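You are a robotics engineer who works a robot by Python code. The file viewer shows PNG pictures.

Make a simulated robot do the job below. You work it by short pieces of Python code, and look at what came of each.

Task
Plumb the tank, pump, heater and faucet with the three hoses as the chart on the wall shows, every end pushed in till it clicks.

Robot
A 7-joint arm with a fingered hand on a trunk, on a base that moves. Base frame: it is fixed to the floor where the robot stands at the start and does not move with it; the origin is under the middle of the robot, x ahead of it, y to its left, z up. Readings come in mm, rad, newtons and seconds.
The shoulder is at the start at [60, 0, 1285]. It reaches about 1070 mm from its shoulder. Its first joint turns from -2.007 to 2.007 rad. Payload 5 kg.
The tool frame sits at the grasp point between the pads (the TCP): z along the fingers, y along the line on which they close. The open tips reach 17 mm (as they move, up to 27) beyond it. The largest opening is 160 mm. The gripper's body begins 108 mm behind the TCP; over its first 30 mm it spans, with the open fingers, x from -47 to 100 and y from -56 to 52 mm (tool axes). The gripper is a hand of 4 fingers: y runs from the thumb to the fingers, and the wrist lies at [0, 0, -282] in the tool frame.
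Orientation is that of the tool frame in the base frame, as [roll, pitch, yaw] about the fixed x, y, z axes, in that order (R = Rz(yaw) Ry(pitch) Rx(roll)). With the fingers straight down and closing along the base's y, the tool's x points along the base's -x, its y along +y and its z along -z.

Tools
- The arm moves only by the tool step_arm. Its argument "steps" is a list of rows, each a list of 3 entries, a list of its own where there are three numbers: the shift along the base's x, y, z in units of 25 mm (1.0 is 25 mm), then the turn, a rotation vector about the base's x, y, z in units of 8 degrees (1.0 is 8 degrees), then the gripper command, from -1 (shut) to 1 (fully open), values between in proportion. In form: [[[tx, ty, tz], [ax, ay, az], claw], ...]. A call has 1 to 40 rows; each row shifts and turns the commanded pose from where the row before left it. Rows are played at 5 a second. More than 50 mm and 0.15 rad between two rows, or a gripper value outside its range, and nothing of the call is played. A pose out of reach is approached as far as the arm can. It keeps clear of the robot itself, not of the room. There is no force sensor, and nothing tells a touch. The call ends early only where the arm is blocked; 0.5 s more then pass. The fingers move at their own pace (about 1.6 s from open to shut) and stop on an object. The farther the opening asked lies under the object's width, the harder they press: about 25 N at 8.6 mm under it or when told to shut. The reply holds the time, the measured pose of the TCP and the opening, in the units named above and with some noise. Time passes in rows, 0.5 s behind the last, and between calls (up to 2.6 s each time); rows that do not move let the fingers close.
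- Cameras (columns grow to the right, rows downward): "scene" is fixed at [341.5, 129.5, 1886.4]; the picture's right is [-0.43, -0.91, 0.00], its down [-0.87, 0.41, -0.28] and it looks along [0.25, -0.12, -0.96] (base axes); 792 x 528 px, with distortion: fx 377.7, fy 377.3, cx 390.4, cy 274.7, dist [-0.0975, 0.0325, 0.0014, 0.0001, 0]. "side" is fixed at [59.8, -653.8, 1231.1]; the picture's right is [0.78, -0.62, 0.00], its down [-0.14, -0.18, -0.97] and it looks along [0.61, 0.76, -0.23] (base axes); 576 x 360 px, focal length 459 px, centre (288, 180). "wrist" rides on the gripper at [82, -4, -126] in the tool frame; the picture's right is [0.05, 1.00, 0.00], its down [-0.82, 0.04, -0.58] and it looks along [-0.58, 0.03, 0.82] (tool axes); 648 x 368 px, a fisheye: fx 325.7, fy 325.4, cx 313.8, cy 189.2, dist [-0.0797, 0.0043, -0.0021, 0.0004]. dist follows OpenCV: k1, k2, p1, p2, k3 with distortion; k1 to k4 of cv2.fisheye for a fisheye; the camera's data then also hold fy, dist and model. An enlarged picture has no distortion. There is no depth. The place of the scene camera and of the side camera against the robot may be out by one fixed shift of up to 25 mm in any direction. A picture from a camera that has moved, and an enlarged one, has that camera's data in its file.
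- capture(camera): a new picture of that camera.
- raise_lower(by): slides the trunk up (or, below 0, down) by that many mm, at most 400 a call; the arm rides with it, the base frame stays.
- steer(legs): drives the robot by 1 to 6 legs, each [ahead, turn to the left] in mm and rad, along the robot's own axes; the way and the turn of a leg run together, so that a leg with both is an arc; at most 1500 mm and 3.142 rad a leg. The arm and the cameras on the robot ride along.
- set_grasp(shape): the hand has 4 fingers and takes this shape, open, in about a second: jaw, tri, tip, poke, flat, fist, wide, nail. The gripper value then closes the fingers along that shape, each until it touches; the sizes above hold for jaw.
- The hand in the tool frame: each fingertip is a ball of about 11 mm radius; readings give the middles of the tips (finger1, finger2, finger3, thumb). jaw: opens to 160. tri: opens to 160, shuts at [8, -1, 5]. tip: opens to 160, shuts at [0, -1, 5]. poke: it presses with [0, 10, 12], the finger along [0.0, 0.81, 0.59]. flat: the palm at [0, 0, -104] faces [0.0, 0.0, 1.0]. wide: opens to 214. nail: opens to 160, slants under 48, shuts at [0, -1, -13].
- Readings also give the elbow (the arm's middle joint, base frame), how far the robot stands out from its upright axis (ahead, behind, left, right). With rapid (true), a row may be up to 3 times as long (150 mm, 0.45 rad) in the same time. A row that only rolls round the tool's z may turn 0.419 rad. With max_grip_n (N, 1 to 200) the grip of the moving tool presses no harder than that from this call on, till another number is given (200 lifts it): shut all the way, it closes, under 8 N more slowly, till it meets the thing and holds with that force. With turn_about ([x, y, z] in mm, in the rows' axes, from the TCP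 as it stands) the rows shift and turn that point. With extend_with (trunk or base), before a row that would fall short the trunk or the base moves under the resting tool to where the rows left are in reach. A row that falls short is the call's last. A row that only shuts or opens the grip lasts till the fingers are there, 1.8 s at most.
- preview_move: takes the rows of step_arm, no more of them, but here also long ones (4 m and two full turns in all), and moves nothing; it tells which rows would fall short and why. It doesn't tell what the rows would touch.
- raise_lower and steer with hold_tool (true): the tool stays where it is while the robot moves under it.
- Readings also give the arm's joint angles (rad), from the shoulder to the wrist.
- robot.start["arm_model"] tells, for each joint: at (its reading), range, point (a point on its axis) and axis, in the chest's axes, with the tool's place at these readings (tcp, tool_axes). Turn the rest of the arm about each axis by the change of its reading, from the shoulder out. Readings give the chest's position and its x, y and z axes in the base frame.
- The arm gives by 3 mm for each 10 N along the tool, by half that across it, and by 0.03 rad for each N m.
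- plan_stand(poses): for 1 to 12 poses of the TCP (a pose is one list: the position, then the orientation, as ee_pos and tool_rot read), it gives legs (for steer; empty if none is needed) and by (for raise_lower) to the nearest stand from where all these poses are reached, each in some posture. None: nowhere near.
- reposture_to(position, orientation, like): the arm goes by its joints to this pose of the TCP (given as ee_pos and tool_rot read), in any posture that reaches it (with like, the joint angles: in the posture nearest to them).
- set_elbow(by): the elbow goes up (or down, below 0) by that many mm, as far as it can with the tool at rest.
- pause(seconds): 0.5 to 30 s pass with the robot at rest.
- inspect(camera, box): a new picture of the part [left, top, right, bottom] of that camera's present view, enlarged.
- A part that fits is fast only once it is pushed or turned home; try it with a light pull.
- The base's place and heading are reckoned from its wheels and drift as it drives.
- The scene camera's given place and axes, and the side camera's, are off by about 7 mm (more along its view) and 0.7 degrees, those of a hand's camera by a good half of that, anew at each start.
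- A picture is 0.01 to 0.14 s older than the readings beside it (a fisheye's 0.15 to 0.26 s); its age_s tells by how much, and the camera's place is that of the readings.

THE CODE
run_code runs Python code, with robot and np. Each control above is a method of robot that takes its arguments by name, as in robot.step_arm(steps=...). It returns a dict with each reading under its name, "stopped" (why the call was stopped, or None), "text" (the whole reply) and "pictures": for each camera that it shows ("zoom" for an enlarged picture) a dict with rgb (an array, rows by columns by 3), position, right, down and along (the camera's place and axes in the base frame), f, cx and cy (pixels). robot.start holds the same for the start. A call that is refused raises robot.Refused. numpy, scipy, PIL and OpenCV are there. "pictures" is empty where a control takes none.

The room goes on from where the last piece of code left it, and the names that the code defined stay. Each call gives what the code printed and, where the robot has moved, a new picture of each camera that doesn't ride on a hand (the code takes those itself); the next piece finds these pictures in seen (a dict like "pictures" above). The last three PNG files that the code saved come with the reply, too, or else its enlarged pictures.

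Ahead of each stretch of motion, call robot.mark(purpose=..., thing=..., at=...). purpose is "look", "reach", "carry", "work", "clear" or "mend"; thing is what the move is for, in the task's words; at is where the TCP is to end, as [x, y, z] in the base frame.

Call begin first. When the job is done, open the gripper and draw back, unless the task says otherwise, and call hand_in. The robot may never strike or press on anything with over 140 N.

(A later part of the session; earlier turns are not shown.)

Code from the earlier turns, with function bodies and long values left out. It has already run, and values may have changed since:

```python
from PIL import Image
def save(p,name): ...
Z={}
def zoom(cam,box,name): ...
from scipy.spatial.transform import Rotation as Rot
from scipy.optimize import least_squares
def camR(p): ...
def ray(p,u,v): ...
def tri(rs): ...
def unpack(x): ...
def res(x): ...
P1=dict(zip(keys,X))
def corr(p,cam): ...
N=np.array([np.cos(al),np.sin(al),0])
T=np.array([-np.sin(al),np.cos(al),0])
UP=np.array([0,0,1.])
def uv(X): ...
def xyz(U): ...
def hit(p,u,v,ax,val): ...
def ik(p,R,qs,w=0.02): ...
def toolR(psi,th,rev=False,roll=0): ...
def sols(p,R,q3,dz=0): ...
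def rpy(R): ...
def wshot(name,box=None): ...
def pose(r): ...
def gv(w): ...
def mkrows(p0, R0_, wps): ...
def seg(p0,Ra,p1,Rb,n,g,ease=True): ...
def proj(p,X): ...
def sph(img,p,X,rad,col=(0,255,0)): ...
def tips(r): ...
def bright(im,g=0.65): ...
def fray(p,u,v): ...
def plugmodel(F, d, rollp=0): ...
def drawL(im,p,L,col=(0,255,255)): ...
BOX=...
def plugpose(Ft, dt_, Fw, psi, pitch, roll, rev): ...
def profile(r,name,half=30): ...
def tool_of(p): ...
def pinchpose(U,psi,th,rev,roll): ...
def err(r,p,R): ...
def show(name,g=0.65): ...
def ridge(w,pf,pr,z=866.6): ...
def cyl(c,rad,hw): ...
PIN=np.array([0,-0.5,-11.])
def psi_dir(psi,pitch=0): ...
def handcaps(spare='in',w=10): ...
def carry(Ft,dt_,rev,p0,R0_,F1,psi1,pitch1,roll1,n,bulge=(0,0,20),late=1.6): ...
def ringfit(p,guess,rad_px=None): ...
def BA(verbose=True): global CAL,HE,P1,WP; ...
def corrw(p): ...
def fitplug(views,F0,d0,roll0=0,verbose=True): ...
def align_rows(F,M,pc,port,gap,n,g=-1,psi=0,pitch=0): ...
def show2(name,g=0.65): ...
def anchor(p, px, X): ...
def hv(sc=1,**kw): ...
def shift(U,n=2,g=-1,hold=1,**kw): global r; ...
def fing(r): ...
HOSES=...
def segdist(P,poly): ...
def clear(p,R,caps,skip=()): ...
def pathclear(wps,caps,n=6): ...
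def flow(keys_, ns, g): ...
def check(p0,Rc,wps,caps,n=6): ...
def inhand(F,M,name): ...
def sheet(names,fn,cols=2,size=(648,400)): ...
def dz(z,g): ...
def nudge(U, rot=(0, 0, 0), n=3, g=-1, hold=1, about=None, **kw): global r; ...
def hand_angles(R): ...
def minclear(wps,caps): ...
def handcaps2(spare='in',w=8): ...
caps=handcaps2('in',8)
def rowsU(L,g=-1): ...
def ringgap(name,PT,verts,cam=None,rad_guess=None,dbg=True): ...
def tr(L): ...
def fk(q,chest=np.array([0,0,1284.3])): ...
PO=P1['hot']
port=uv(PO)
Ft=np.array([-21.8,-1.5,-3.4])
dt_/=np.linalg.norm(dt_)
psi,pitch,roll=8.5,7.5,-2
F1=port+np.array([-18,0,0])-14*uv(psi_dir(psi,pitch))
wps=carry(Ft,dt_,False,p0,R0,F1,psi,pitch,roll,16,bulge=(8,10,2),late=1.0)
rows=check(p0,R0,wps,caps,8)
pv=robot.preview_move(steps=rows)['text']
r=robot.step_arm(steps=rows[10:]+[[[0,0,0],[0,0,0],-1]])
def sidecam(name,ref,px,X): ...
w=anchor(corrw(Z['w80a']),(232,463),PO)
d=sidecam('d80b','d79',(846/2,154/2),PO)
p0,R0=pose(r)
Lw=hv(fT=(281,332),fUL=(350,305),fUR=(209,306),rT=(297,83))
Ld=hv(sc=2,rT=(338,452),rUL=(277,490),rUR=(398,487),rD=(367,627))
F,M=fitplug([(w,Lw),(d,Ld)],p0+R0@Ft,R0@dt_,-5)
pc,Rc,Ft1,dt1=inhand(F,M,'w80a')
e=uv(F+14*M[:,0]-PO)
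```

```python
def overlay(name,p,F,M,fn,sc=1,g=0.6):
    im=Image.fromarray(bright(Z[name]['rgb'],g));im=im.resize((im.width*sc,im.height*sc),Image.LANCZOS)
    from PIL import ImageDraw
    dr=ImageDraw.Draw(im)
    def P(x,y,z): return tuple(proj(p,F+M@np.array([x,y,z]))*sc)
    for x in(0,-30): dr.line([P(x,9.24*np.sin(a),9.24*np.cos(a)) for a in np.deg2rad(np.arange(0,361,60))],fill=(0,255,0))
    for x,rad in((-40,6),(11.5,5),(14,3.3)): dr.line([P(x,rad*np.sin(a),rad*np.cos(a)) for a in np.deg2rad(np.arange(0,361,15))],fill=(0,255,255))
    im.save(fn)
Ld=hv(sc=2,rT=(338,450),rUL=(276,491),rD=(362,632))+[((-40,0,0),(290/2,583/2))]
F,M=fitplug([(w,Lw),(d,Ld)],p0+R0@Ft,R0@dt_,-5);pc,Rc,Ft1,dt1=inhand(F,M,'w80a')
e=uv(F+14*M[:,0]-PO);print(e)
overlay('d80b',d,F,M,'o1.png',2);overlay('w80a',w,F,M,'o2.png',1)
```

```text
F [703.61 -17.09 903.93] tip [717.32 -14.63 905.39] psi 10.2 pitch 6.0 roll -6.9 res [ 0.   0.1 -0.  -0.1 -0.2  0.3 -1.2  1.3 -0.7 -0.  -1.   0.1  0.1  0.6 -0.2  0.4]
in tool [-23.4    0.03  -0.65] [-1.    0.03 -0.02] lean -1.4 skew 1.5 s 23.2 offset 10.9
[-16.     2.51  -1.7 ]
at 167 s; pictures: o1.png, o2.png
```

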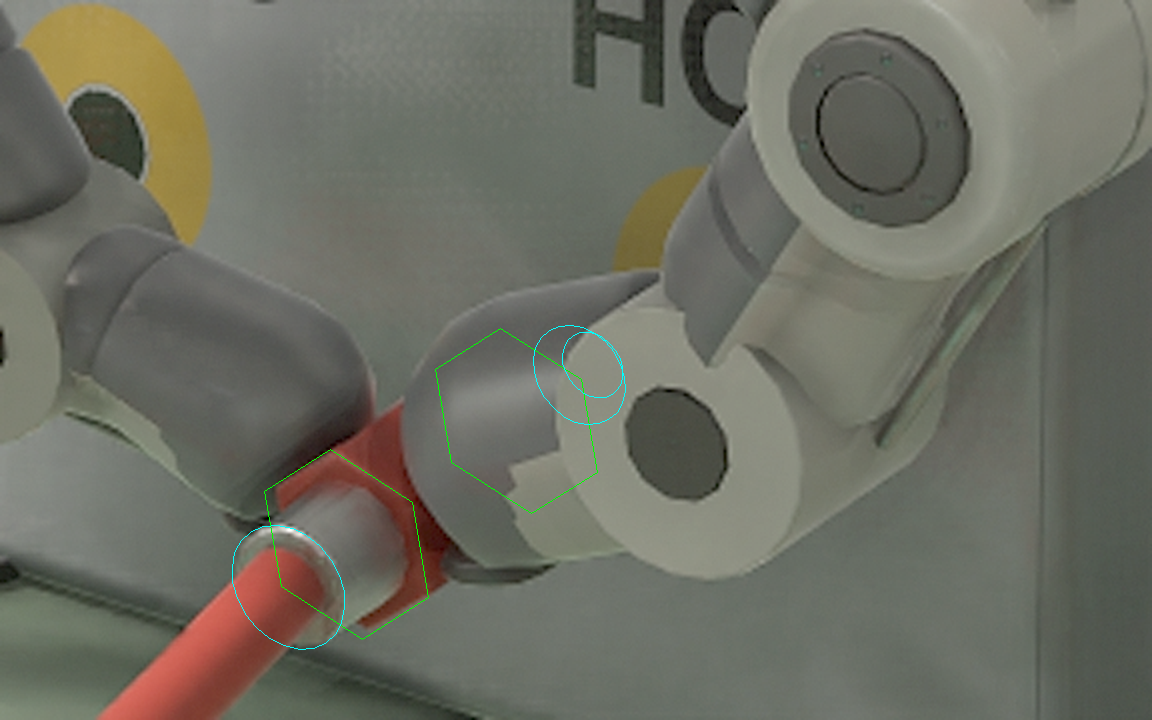

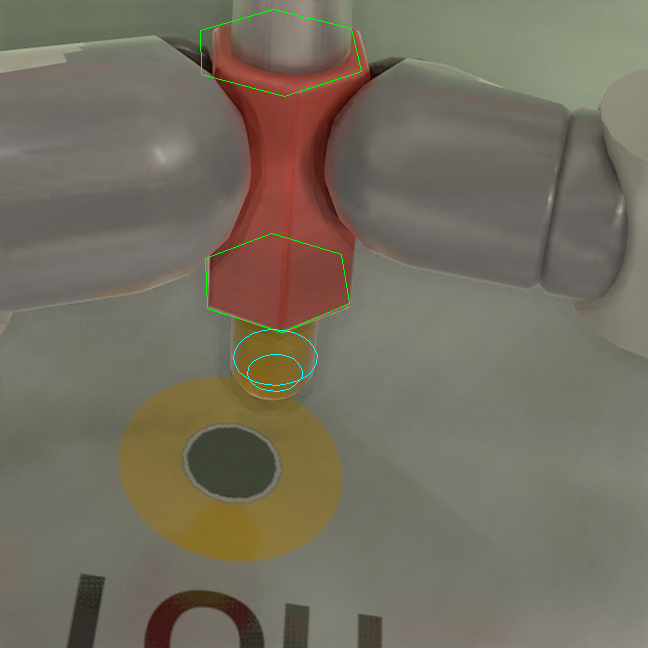

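```python
r=robot.pause(seconds=0.5);err(r,*wps[-1][:2])
zoom('side',[278,208,326,238],'d80c');show2('d80c',0.6)
wshot('w80c',[244,150,384,290]);show('w80c');wshot('w80')
```

```text
err [1.1  2.01 0.74] [-1.    0.83  7.31] chest tilt [0.2 0.1] width 4.9
d80c (360, 576, 3) 5507.5 120.0 -336.0
w80c [ 588.6   60.2 1018.8] 1417.8 322.9 177.8
w80 [ 588.6   60.2 1018.8] 325.7 313.8 189.2
at 168 s; pictures: scene, side, d80c.png, w80c.png, w80.png
```

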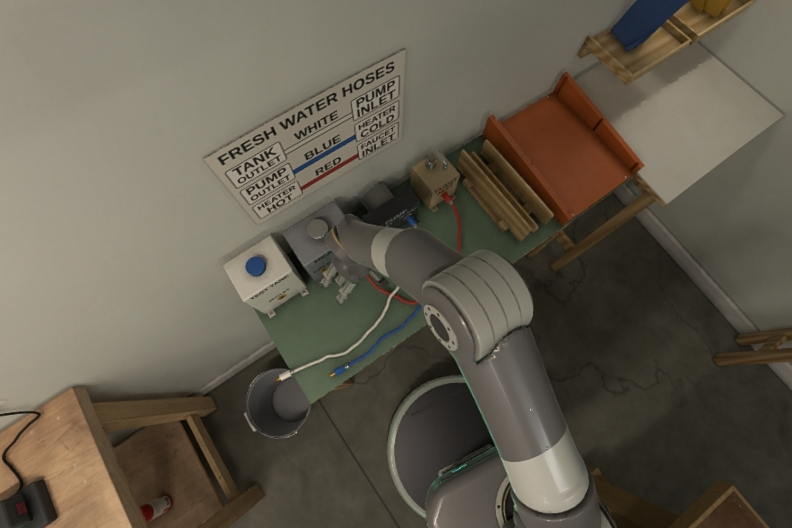

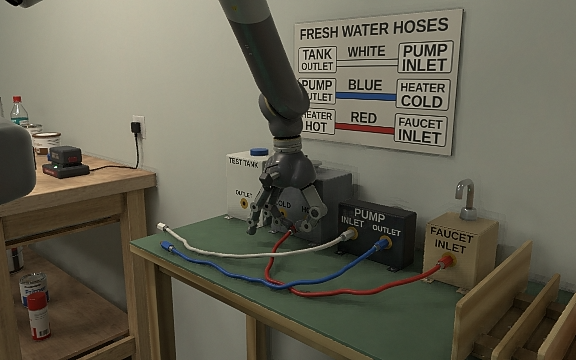

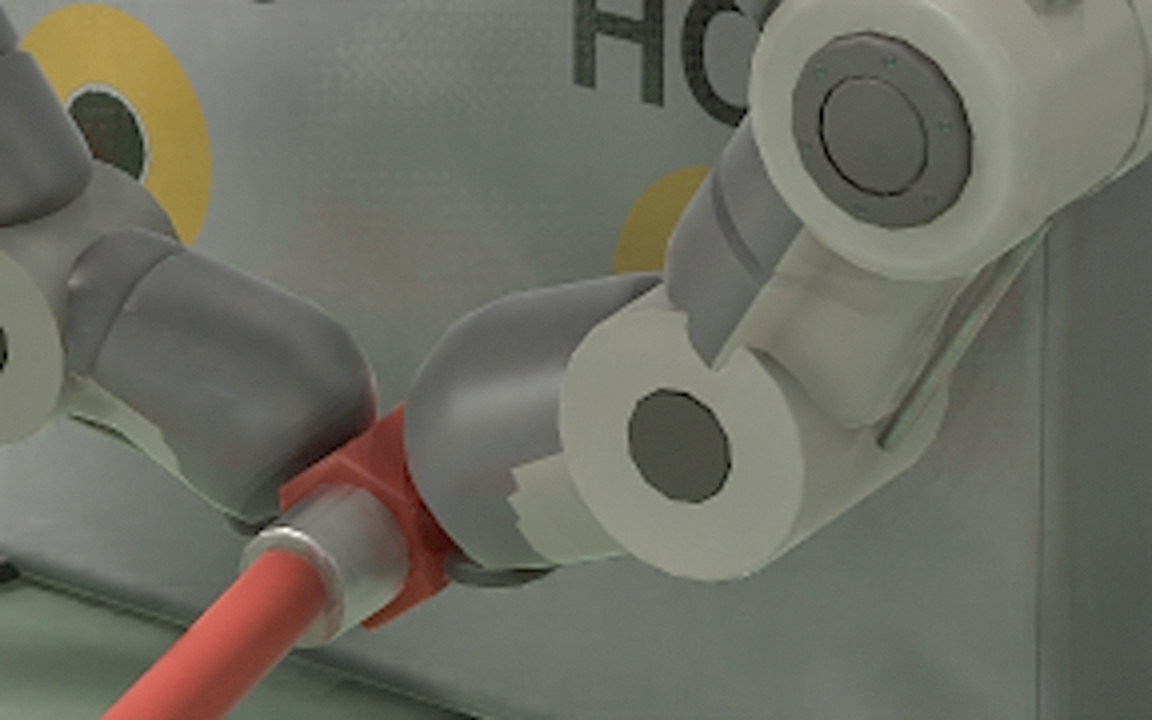

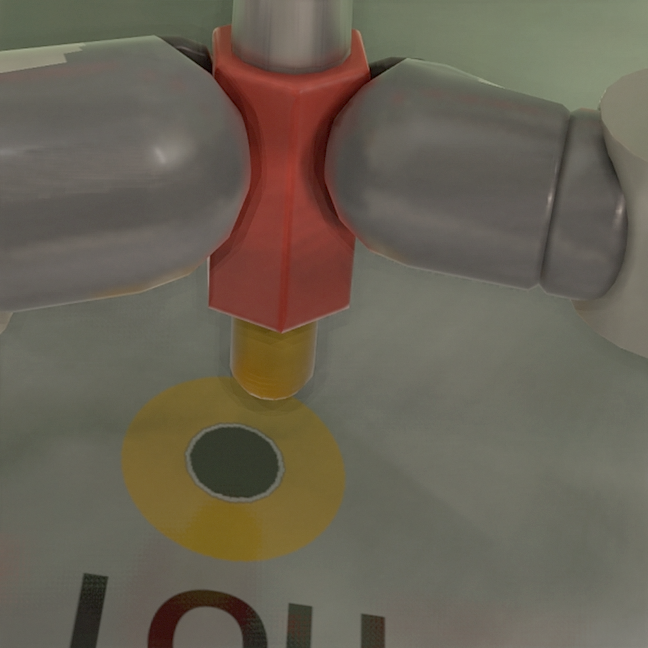

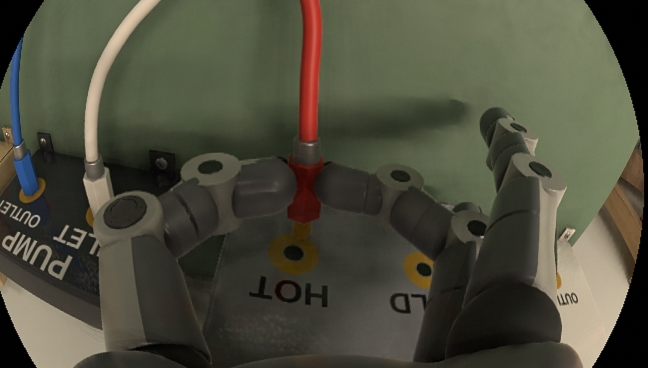

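```python
robot.mark(purpose='work',thing='red hose plug into heater hot port',at=(pose(r)[0]+N*30).tolist())
nudge([14.3,-1.7,0.2],n=3,hold=3)
zoom('side',[282,205,330,235],'d81b');show2('d81b',0.6)
wshot('w81a',[244,150,384,290]);show('w81a')
pb,Rb=tool_of(Z['w81a']);pathclear([(pb,Rb,-1)],caps)
```

```text
t 169.2 pinch moved [13.4  -0.94 -0.6 ] at [693.82 -20.14 911.17] tilt [0.2 0.1] width 4.9 None
d81b (360, 576, 3) 5507.5 72.0 -300.0
w81a [ 602.9   62.6 1018.4] 1417.8 322.9 177.8
palm/heater 5.6 @0; spare-30/heater 9.2 @0; fin/heater 12.1 @0; fin/caps 15.1 @0; thumb/heater 19.0 @0; spare+30/table 22.6 @0
at 169 s; pictures: scene, side, d81b.png, w81a.png
```

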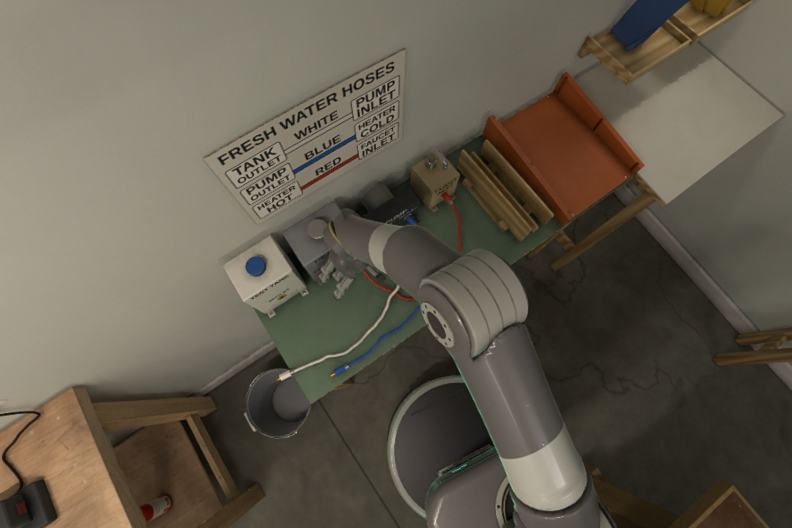

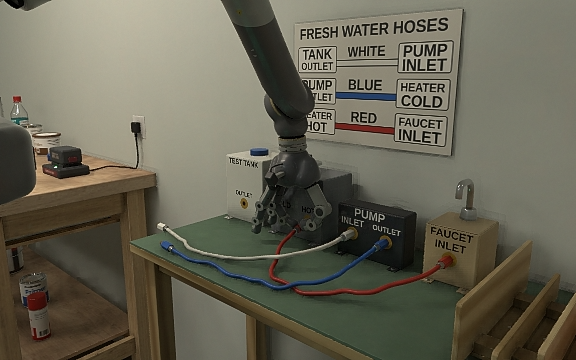

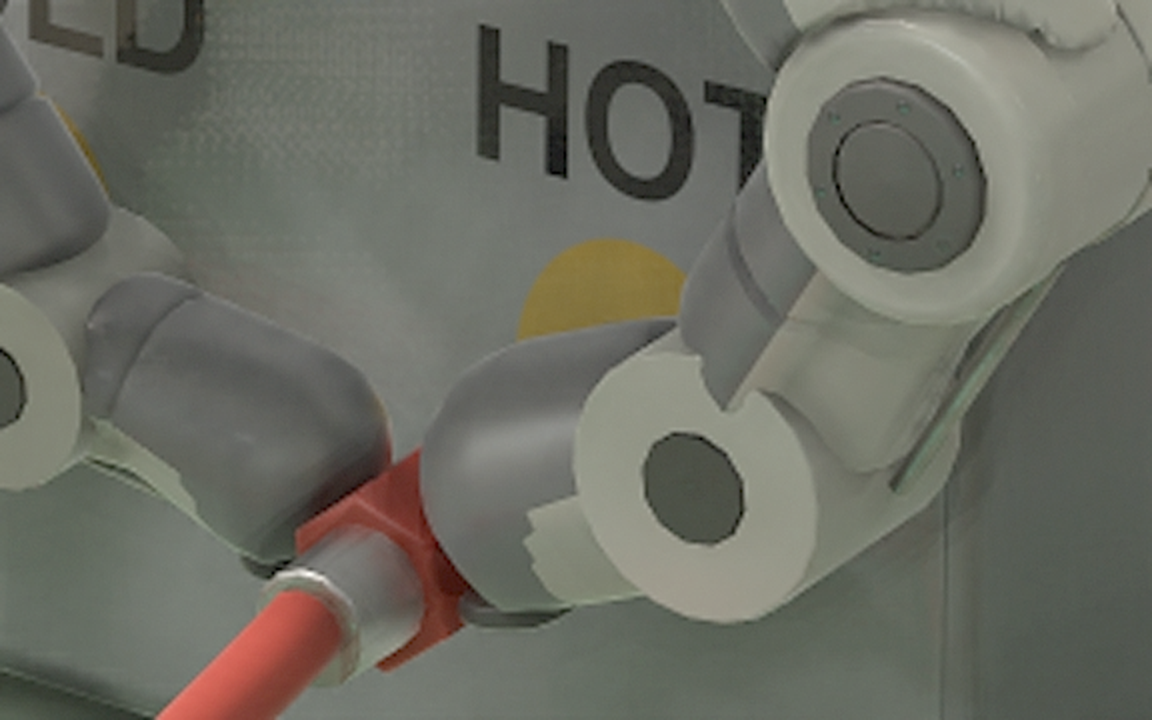

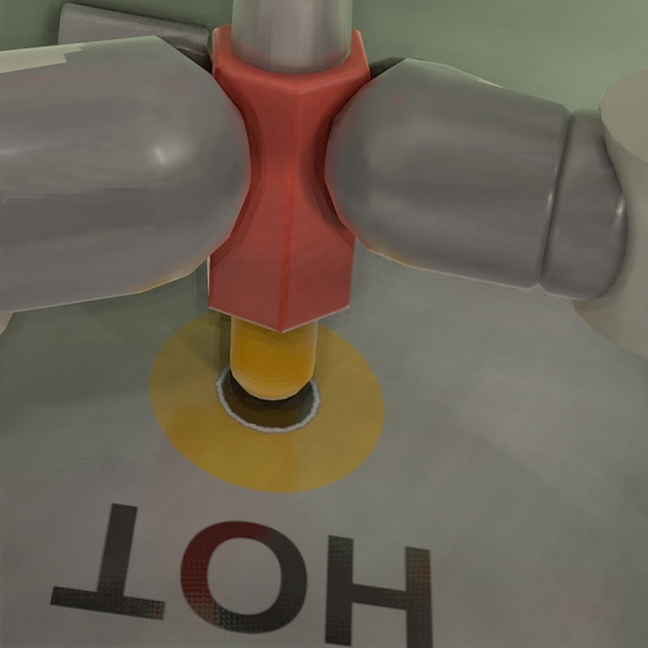

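```python
def pushrows(L,g=-1):
    # rows of (shift of the pinch, turn about the pinch in deg), bench axes
    p0,R0=pose(r);c=p0+R0@PIN;R=R0;out=[]
    for u,rot in L:
        c=c+xyz(u);R=Rot.from_rotvec(xyz(np.deg2rad(rot))).as_matrix()@R;out.append((c-R@PIN,R,g))
    return mkrows(p0,R0,out)
def report(p0,R0):
    p1,R1=pose(r);print('t',r['time_s'],'pinch moved',uv(p1+R1@PIN-p0-R0@PIN),'at',uv(p1+R1@PIN),'tilt',np.array(r['chest axes'])[2][:2]*1000,'w',r['gripper_width'],r['stopped']);hand_angles(R1)
O=(0,0,0);p0,R0=pose(r)
r=robot.step_arm(steps=pushrows([((1.5,0,1.1),O),((2.5,0,0),O),((4,0.3,0.3),O),((4,0.8,1),(0,-1,0.5)),((4,0.8,1),(0,-1,0.5)),(O,O),(O,O)]),max_grip_n=22);report(p0,R0)
zoom('side',[282,205,330,235],'d82b');show2('d82b',0.6)
wshot('w82a',[244,150,384,290]);show('w82a')
pb,Rb=tool_of(Z['w82a']);pathclear([(pb,Rb,-1)],caps)
```

```text
t 170.7 pinch moved [10.57  0.13  3.37] at [704.39 -20.01 914.55] tilt [-0.8 -0.2] w 4.6 None
hand heading 9.6 lean 6.1 roll -2.4  y-axis yaw 9.3
d82b (360, 576, 3) 5507.5 72.0 -300.0
w82a [ 611.2   62.  1018.5] 1417.8 322.9 177.8
spare-30/heater 0.4 @0; palm/heater 3.4 @0; thumb/heater 8.3 @0; fin/caps 9.2 @0; thumb/pump 15.1 @0; fin/heater 15.7 @0
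at 171 s; pictures: scene, side, d82b.png, w82a.png
```

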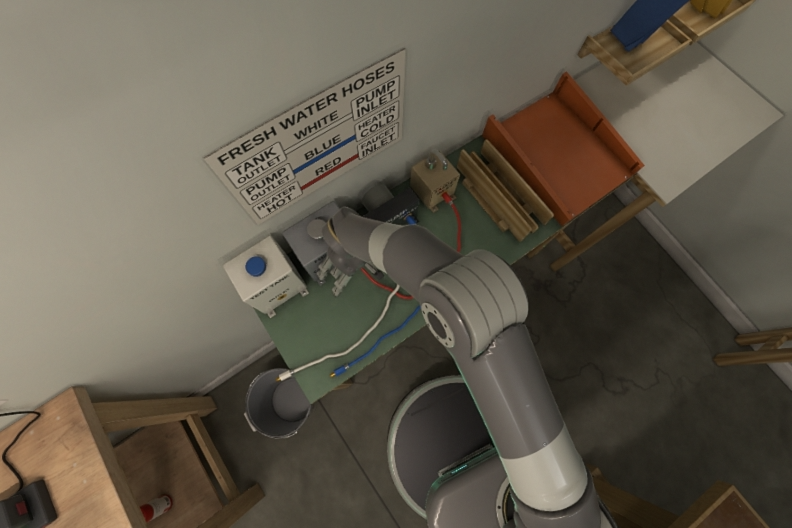

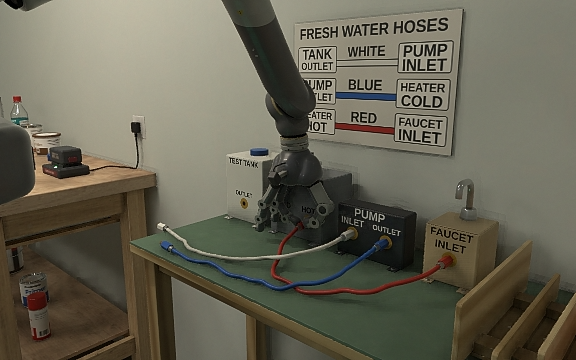

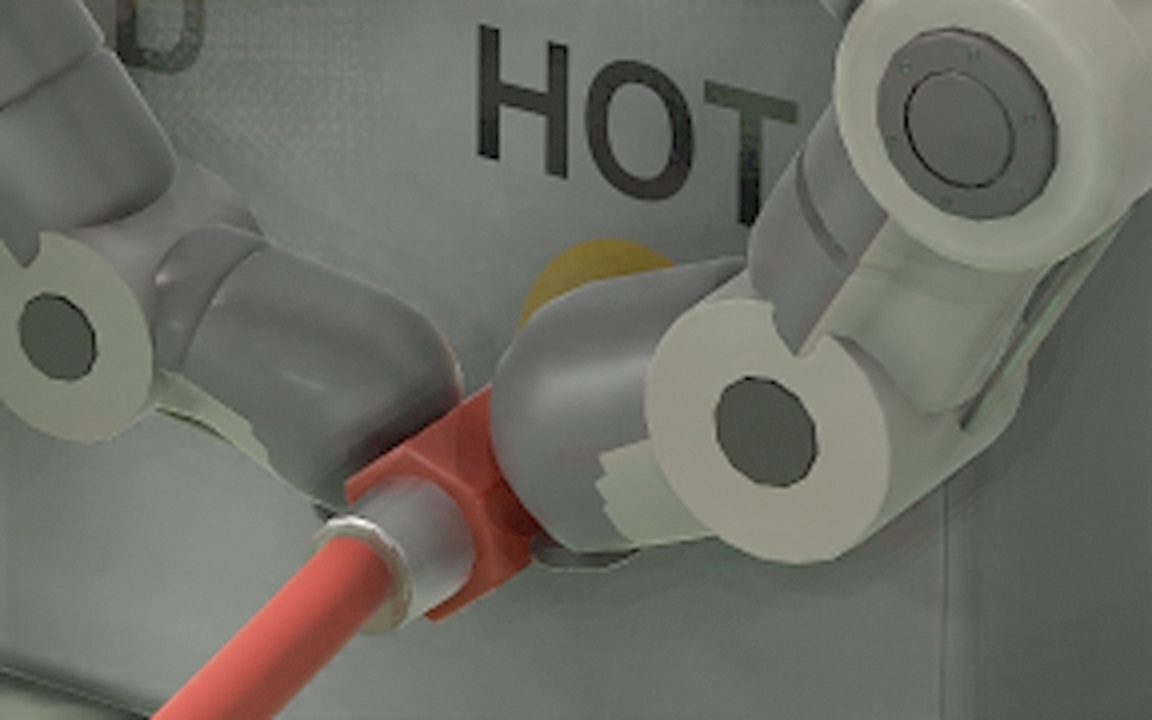

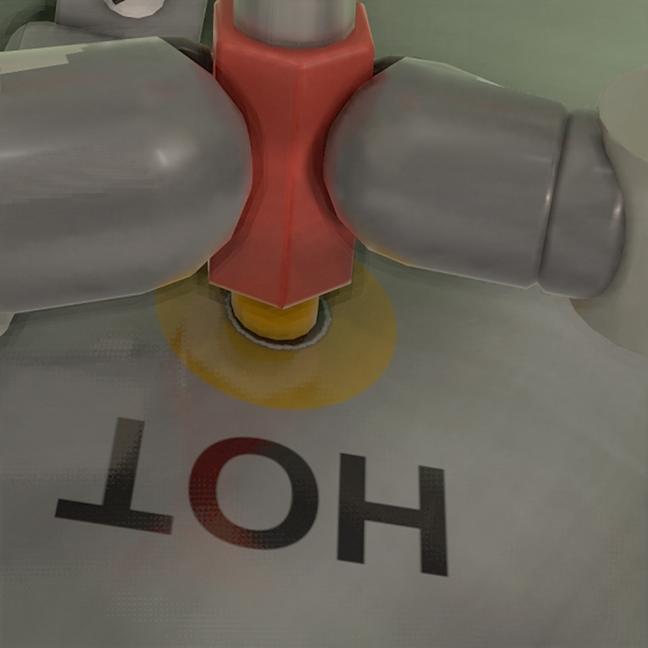

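```python
w=anchor(corrw(Z['w82a']),(279,313),PO);d=sidecam('d82b','d79',(846/2,154/2),PO)
Lw=hv(fT=(282,307),fUL=(351,284),fUR=(208,282),rT=(302,56))
Ld=hv(sc=2,rT=(406,446),rUL=(345,484),rD=(428,623))+[((-40,0,0),(360/2,573/2))]
F,M=fitplug([(w,Lw),(d,Ld)],PO-9*N,N,-5);_=inhand(F,M,'w82a');print(uv(F+14*M[:,0]-PO))
def depth_from_wrist(name,hole,verts,PO):
    # depth of the nose if it lies on the hole's axis: slide F along the plug's axis through the hole's centre
    w=anchor(corrw(Z[name]),hole,PO)
    def res(x):
        dv=psi_dir(x[1],x[2]);s_=np.cross(UP,dv);s_/=np.linalg.norm(s_);M=np.stack([dv,s_,np.cross(dv,s_)],1)@Rot.from_rotvec([np.deg2rad(x[3]),0,0]).as_matrix()
        F=PO+1.5*N-(14-x[0]+1.5)*dv+x[4]*T
        return np.r_[np.concatenate([proj(w,F+M@np.array(l,float))-px for l,px in verts])/2,(x[2]-5)/2,x[4]/0.4]
    s=least_squares(res,[5,5,5,0,0]);print(name,'depth %.1f psi %.1f pitch %.1f roll %.1f dv %.1f'%tuple(s.x),'res',np.round(s.fun,1))
depth_from_wrist('w82a',(279,313),Lw,PO)
depth_from_wrist('w68a',(270,356),hv(fT=(269,356),fUL=(340,333),fUR=(199,328),rT=(290,114)),P1['fau'])
depth_from_wrist('w54a',(283,336),hv(fT=(286,340),fUL=(355,316),fUR=(213,311),rT=(306,90)),P1['pout'])
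depth_from_wrist('w53a',(287.5,364.5),hv(fT=(285,351),fUL=(356,327),fUR=(215,324),rT=(296,104)),P1['pout'])
fing(r);print([np.round(uv(t),1) for t in tips(r)])
zoom('scene',[305,215,395,305],'s82');show('s82')
```

```text
anchor shift [-0.04  0.18 -0.01]
anchor shift [-0.09  0.13  0.05]
F [724.38 -19.06 906.97] tip [738.09 -16.74 908.59] psi 9.6 pitch 6.7 roll -5.9 res [-0.1  0.3  0.1 -0.2 -0.2  0.  -0.9  1.  -0.5 -0.3 -0.9 -0.1  0.2  0.6 -0.1  0.5]
in tool [-18.74  -0.83  -1.68] [-1.    0.   -0.01] lean -0.6 skew 0.1 s 18.6 offset 9.5
[4.78 0.41 1.5 ]
anchor shift [-0.04  0.18 -0.01]
w82a depth 6.6 psi 8.4 pitch 10.4 roll -5.9 dv -0.3 res [ 0.2 -0.1  0.4 -0.3  0.1 -0.7 -0.3  1.   2.7 -0.8]
anchor shift [ 0.79 -1.25  0.38]
w68a depth 6.7 psi 4.5 pitch 7.2 roll 10.6 dv -0.3 res [ 0.5  0.2  0.9  0.1 -0.7 -0.6 -0.2  0.3  1.1 -0.8]
anchor shift [0.19 0.57 0.46]
w54a depth 7.7 psi 7.6 pitch 5.9 roll 15.0 dv -0.1 res [-0.1 -0.7  0.5  0.2 -0.2  0.2 -0.   0.3  0.4 -0.3]
anchor shift [ 0.4  -1.57 -0.4 ]
w53a depth 5.1 psi 8.0 pitch 5.9 roll 16.8 dv -0.2 res [ 0.3 -0.1  0.8  0.3 -0.6 -0.2 -0.2  0.1  0.4 -0.6]
t 170.7 w 4.6 spare [93.4  3.8] [95.1  3.5] f2 [ 11.7 -11.2] th [-17.7 -14.4] dist 29.4
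[array([661. ,  67.2, 892.6]), array([702.2,  -8. , 914.2]), array([720.1,  78.9, 899.3]), array([706.7, -36.9, 918.6])]
s82 (524, 792, 3) 2180.2 630.9 347.7
at 171 s; pictures: s82.png
```

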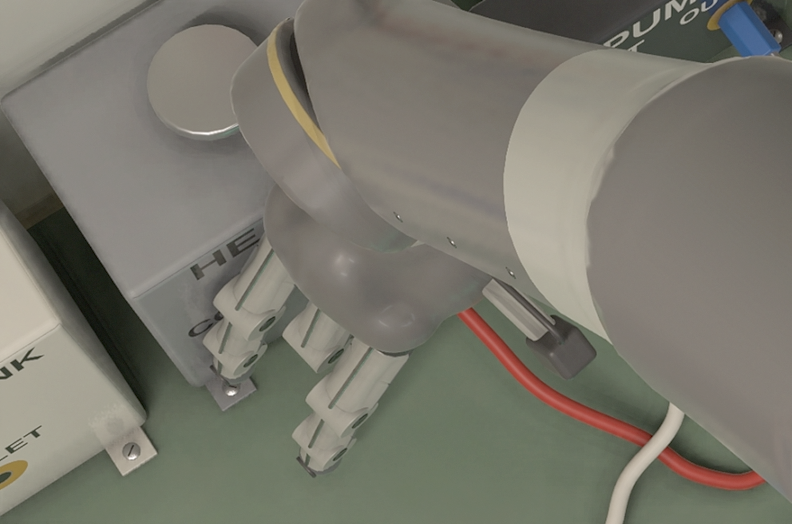

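```python
nudge([-4.5,1,0],n=2,hold=0,max_grip_n=8)
nudge([-8,0.5,0.5],(0,-2,-1),n=4,hold=2,max_grip_n=1)
zoom('side',[282,205,330,235],'d83b');show2('d83b',0.6)
wshot('w83a',[244,150,384,290]);show('w83a');fing(r)
```

```text
t 171.6 pinch moved [-0.35 -0.13  0.6 ] at [704.03 -20.14 915.15] tilt [-0.2 -0.1] width 4.6 None
t 173.3 pinch moved [-4.29  0.58  0.34] at [699.74 -19.56 915.49] tilt [0.4 0.1] width 6.2 None
d83b (360, 576, 3) 5507.5 72.0 -300.0
w83a [ 601.9   62.3 1016.1] 1417.8 322.9 177.8
t 173.3 w 6.2 spare [118.5  -8.8] [118.1  -9.4] f2 [ 13.4 -10.6] th [-19.1 -11.9] dist 32.5
at 173 s; pictures: scene, side, d83b.png, w83a.png
```

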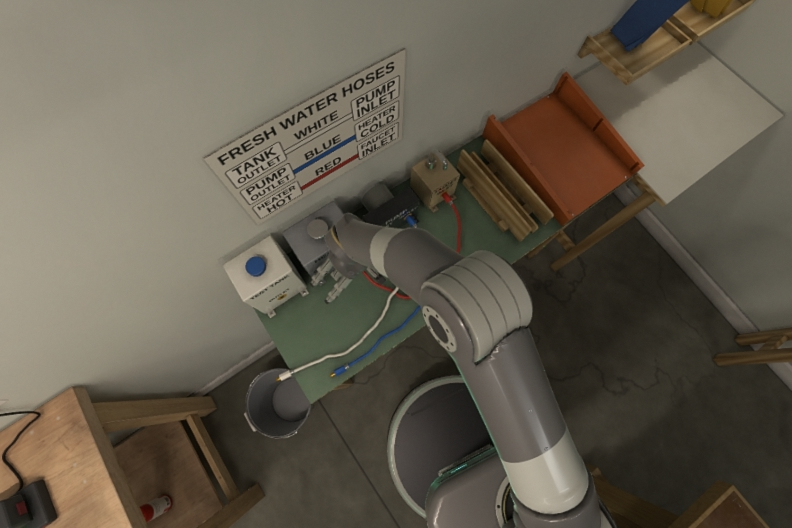

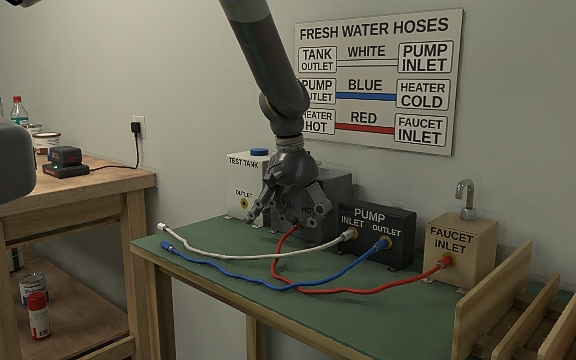

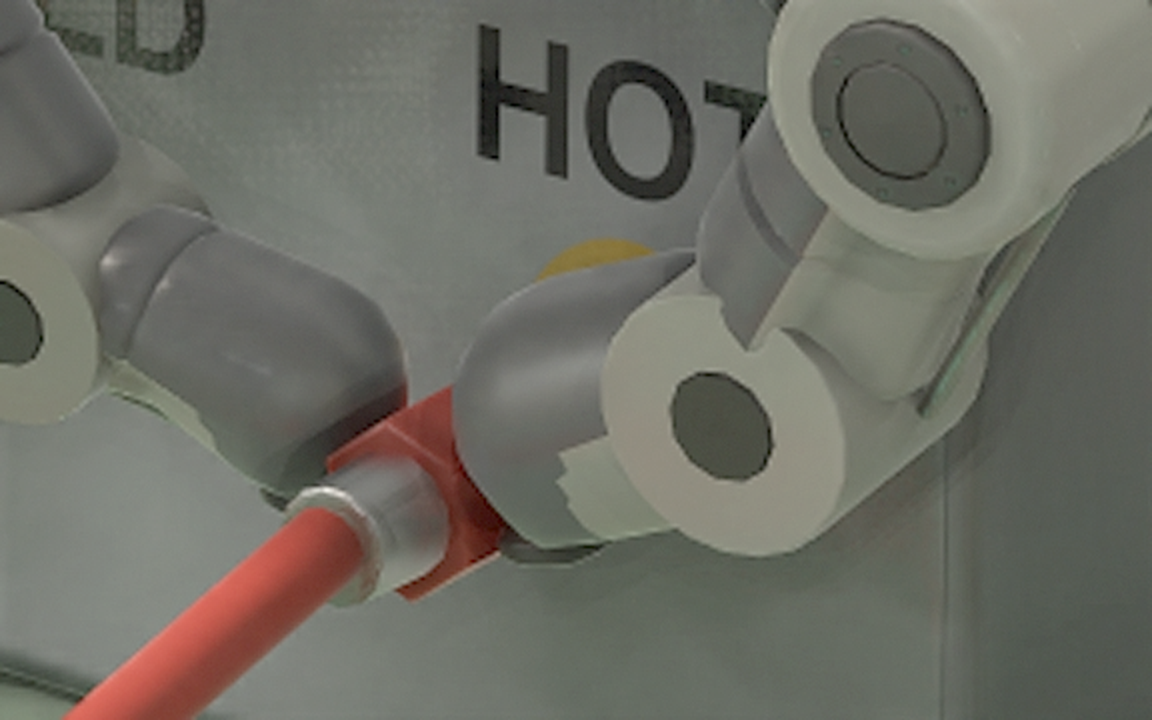

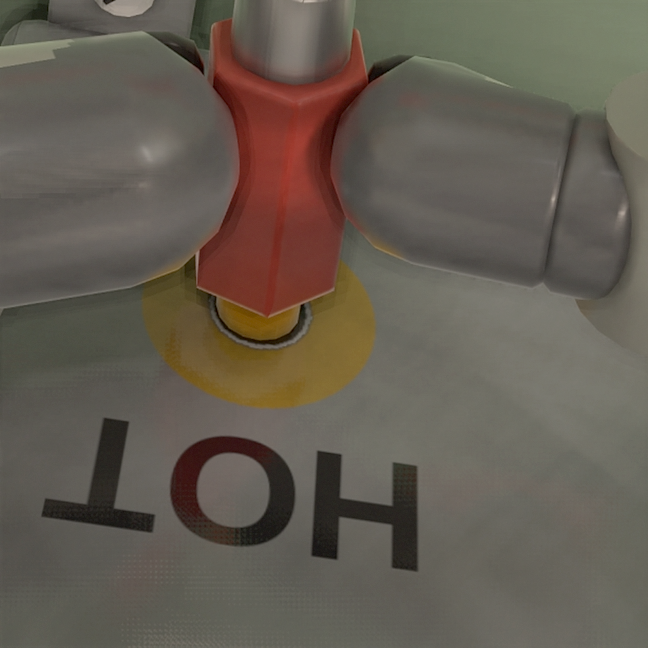

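```python
nudge([-10.5,1.7,0],(0,-2.5,-1),n=4,hold=2,max_grip_n=1)
zoom('side',[278,208,326,238],'d84b');show2('d84b',0.6)
wshot('w84a',[244,150,384,290]);show('w84a');fing(r);hand_angles(pose(r)[1])
pb,Rb=tool_of(Z['w84a']);print(uv(pb+Rb@PIN));pathclear([(pb+N*10,Rb,-1)],caps)
```

```text
t 174.6 pinch moved [-12.27   2.74  -0.57] at [687.47 -16.82 914.91] tilt [0.3 0. ] width 6.8 None
d84b (360, 576, 3) 5507.5 120.0 -336.0
w84a [ 583.2   63.6 1011.9] 1417.8 322.9 177.8
t 174.6 w 6.8 spare [117.5  -9.2] [120.  -11.8] f2 [ 13.4 -10.6] th [-19.1 -11.9] dist 32.5
hand heading 7.8 lean 10.8 roll -3.0  y-axis yaw 7.2
[686.25 -18.54 915.64]
spare-30/heater 4.5 @0; palm/heater 17.3 @0; thumb/heater 17.6 @0; fin/heater 20.4 @0; spare+30/table 22.0 @0; f2/heater 26.5 @0
at 175 s; pictures: scene, side, d84b.png, w84a.png
```

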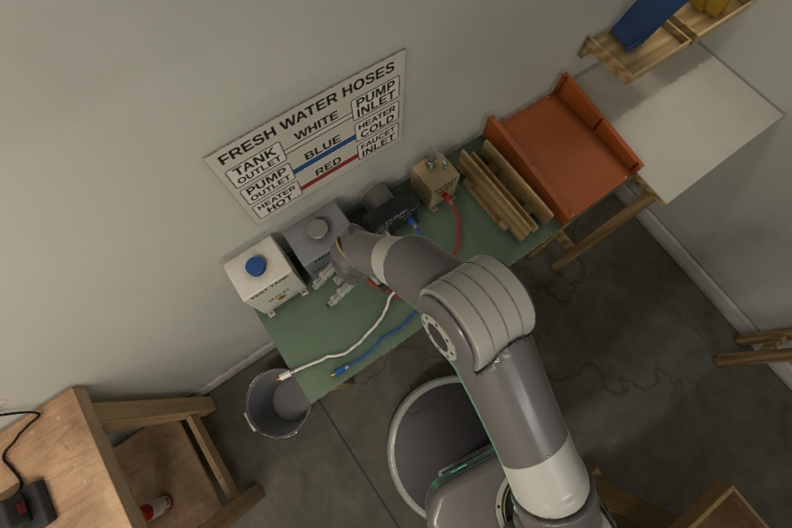

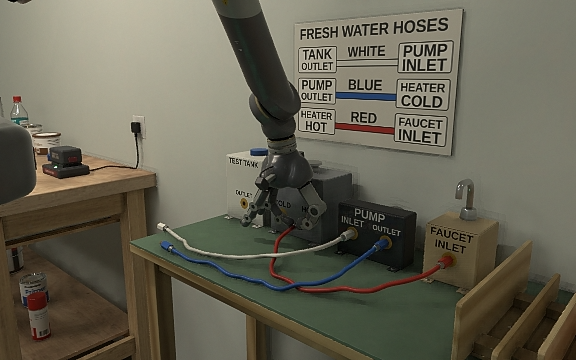

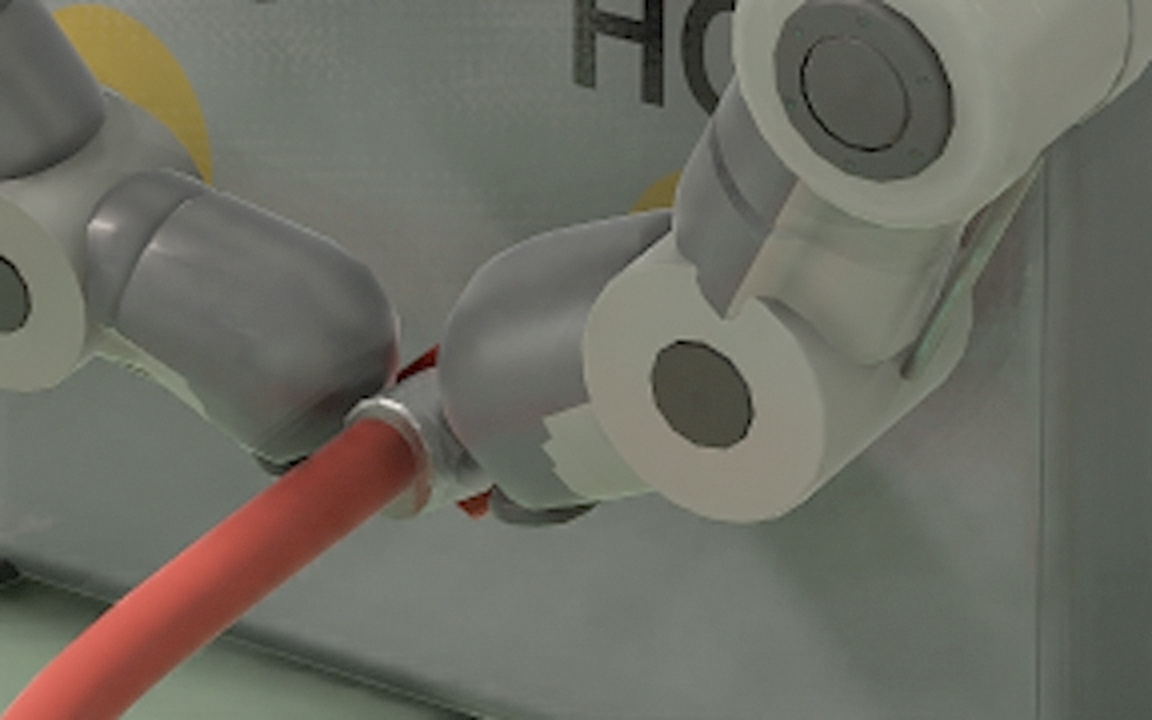

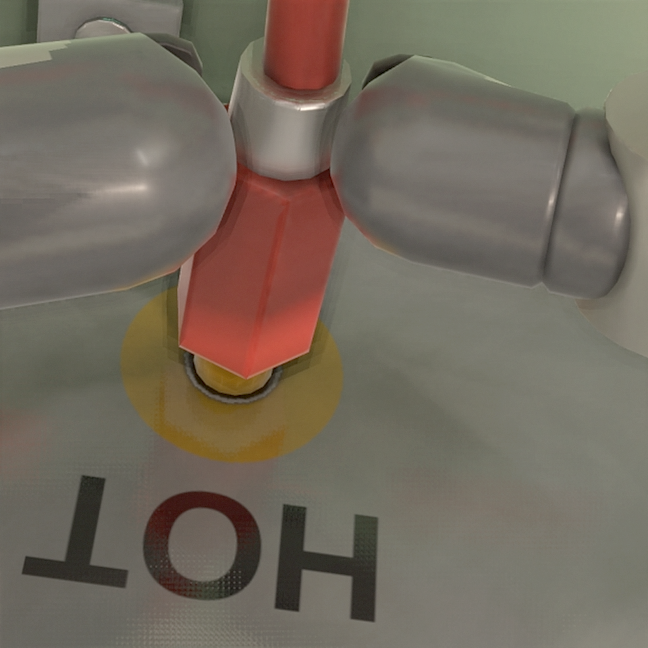

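```python
w=anchor(corrw(Z['w84a']),(234,368),PO);d=sidecam('d84b','d79',(846/2,154/2),PO)
Lw=hv(fT=(247,378),fUL=(310,350),fUR=(179,346),rT=(286,196))
Ld=hv(sc=2,rD=(474,518))+[((-40,0,0),(389/2,456/2))]
F,M=fitplug([(w,Lw),(d,Ld)],PO-8*N,N,-5);_=inhand(F,M,'w84a');print(uv(F+14*M[:,0]-PO))
p0,R0=pose(r)
r=robot.step_arm(steps=pushrows([((0.3,-0.5,0.3),O),((0.2,0,0),O),((0.2,0,0),O)]+[((3.4,0,0.55),O)]*5+[(O,O)]*2),max_grip_n=25);report(p0,R0);fing(r)
zoom('side',[282,205,330,235],'d85b');show2('d85b',0.6)
wshot('w85a',[244,150,384,290]);show('w85a')
wshot('w85c',[264,195,334,265]);show('w85c',0.55)
```

```text
anchor shift [0.2  1.42 0.39]
anchor shift [-0.09  0.13  0.05]
F [722.73 -17.82 907.34] tip [736.71 -17.33 907.79] psi 2.0 pitch 1.8 roll -11.8 res [ 0.2  0.2 -0.  -0.4 -0.2  0.6 -0.6  0.7 -0.3  0.6 -0.5  0.2]
in tool [-34.04  -3.85   4.18] [-0.98 -0.09  0.16] lean 9.3 skew -5.2 s 36.2 offset 9.5
[ 3.4  -0.19  0.7 ]
t 176.7 pinch moved [ 8.37 -0.1  -0.28] at [695.85 -16.93 914.63] tilt [-1.3 -0.3] w 4.0 None
hand heading 7.6 lean 10.4 roll -2.9  y-axis yaw 7.0
t 176.7 w 4.0 spare [106.5  -0.9] [94.7  4.7] f2 [ 11.7 -11.5] th [-18.  -13.7] dist 29.7
d85b (360, 576, 3) 5507.5 72.0 -300.0
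w85a [ 594.   66. 1012.] 1417.8 322.9 177.8
w85c [ 594.   66. 1012.] 2417.3 438.3 11.2
at 177 s; pictures: scene, side, d85b.png, w85a.png, w85c.png
```

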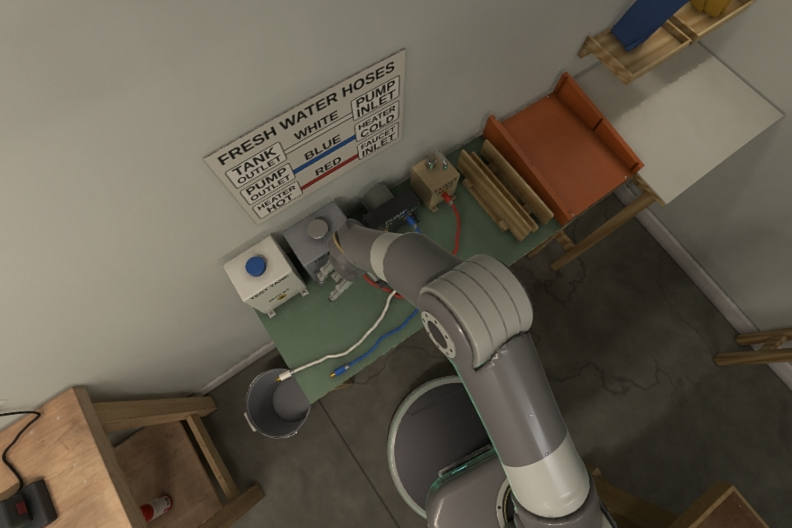

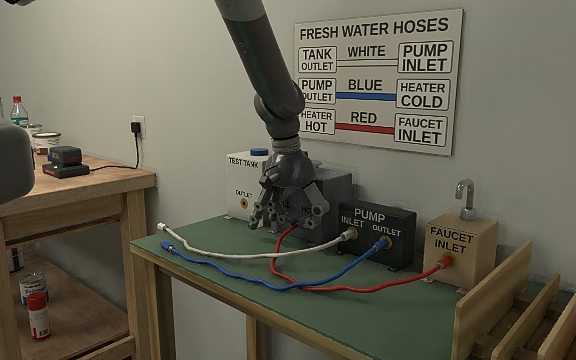

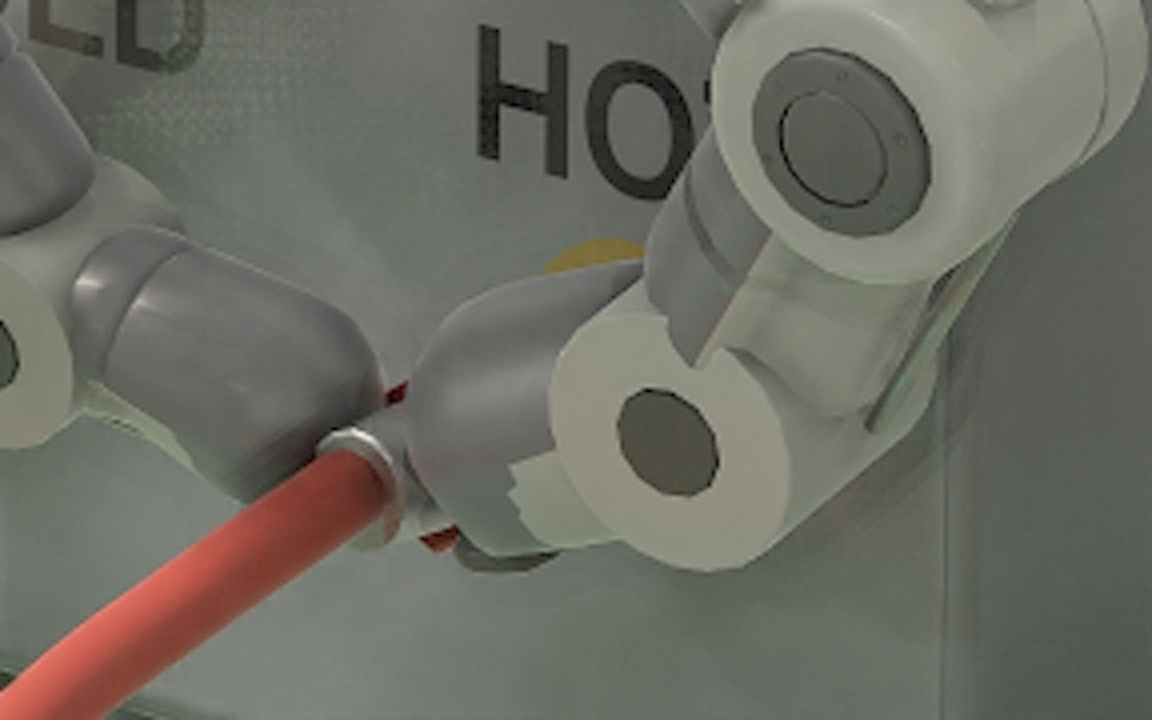

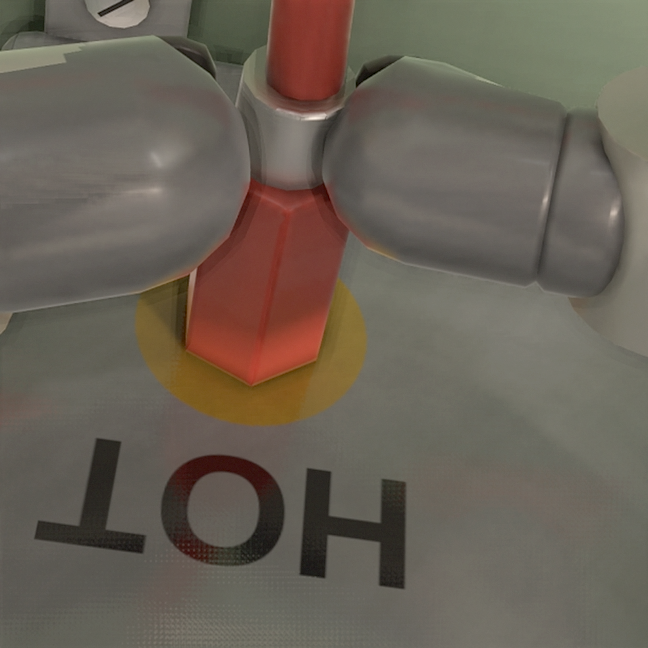

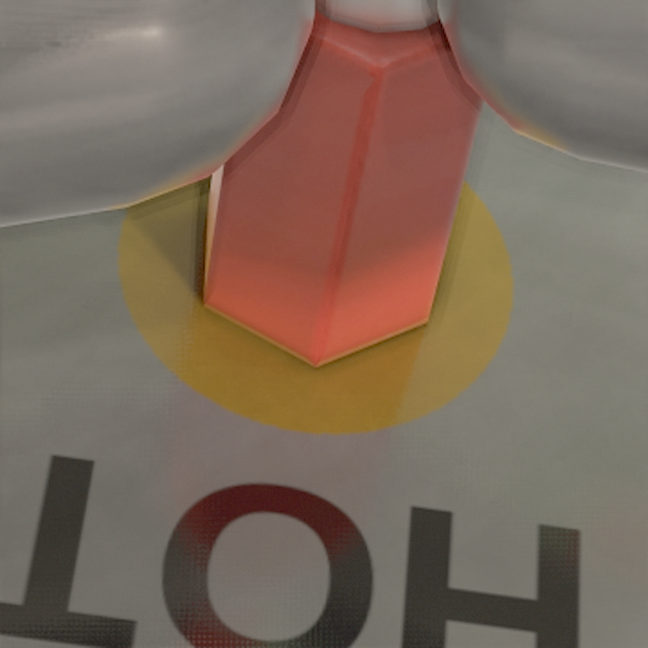

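```python
ringgap('w85c',PO,[(205,302),(316,366),(428,323)])
nudge([3,0,0.5],n=1,hold=1)
wshot('w86c',[264,195,334,265]);show('w86c',0.55)
nudge([-17,0,-2],n=4,hold=2)
wshot('w87c',[264,195,334,265]);show('w87c',0.55);fing(r)
```

```text
w85c ring n 62 centre off [ 0.   -0.25 -0.56] r 14.21 rms 0.01
-1.0:[8.5 8.  8.8]; -0.5:[8.7 8.4 8.9]; 0.0:[8.9 8.8 9. ]; 0.5:[9.1 9.1 9.1]; 1.0:[9.3 9.5 9.2]; 1.5:[9.6 9.8 9.3]; 2.0:[ 9.8 10.2  9.5]; 2.5:[10.1 10.5  9.6]
t 177.2 pinch moved [0.25 0.07 0.11] at [696.09 -16.86 914.74] tilt [-1.6 -0.4] width 4.0 None
w86c [ 593.7   64.1 1013.2] 2417.3 438.3 11.2
t 178.9 pinch moved [ 0.14 -0.05  2.27] at [696.24 -16.91 917.01] tilt [0.8 0.1] width 2.0 None
w87c [ 591.6   64.1 1012.1] 2417.3 438.3 11.2
t 178.9 w 2.0 spare [106.5  -0.9] [94.7  4.7] f2 [ 12.5 -10.2] th [-18.2 -12.9] dist 30.7
at 179 s; pictures: scene, side, w86c.png, w87c.png
```

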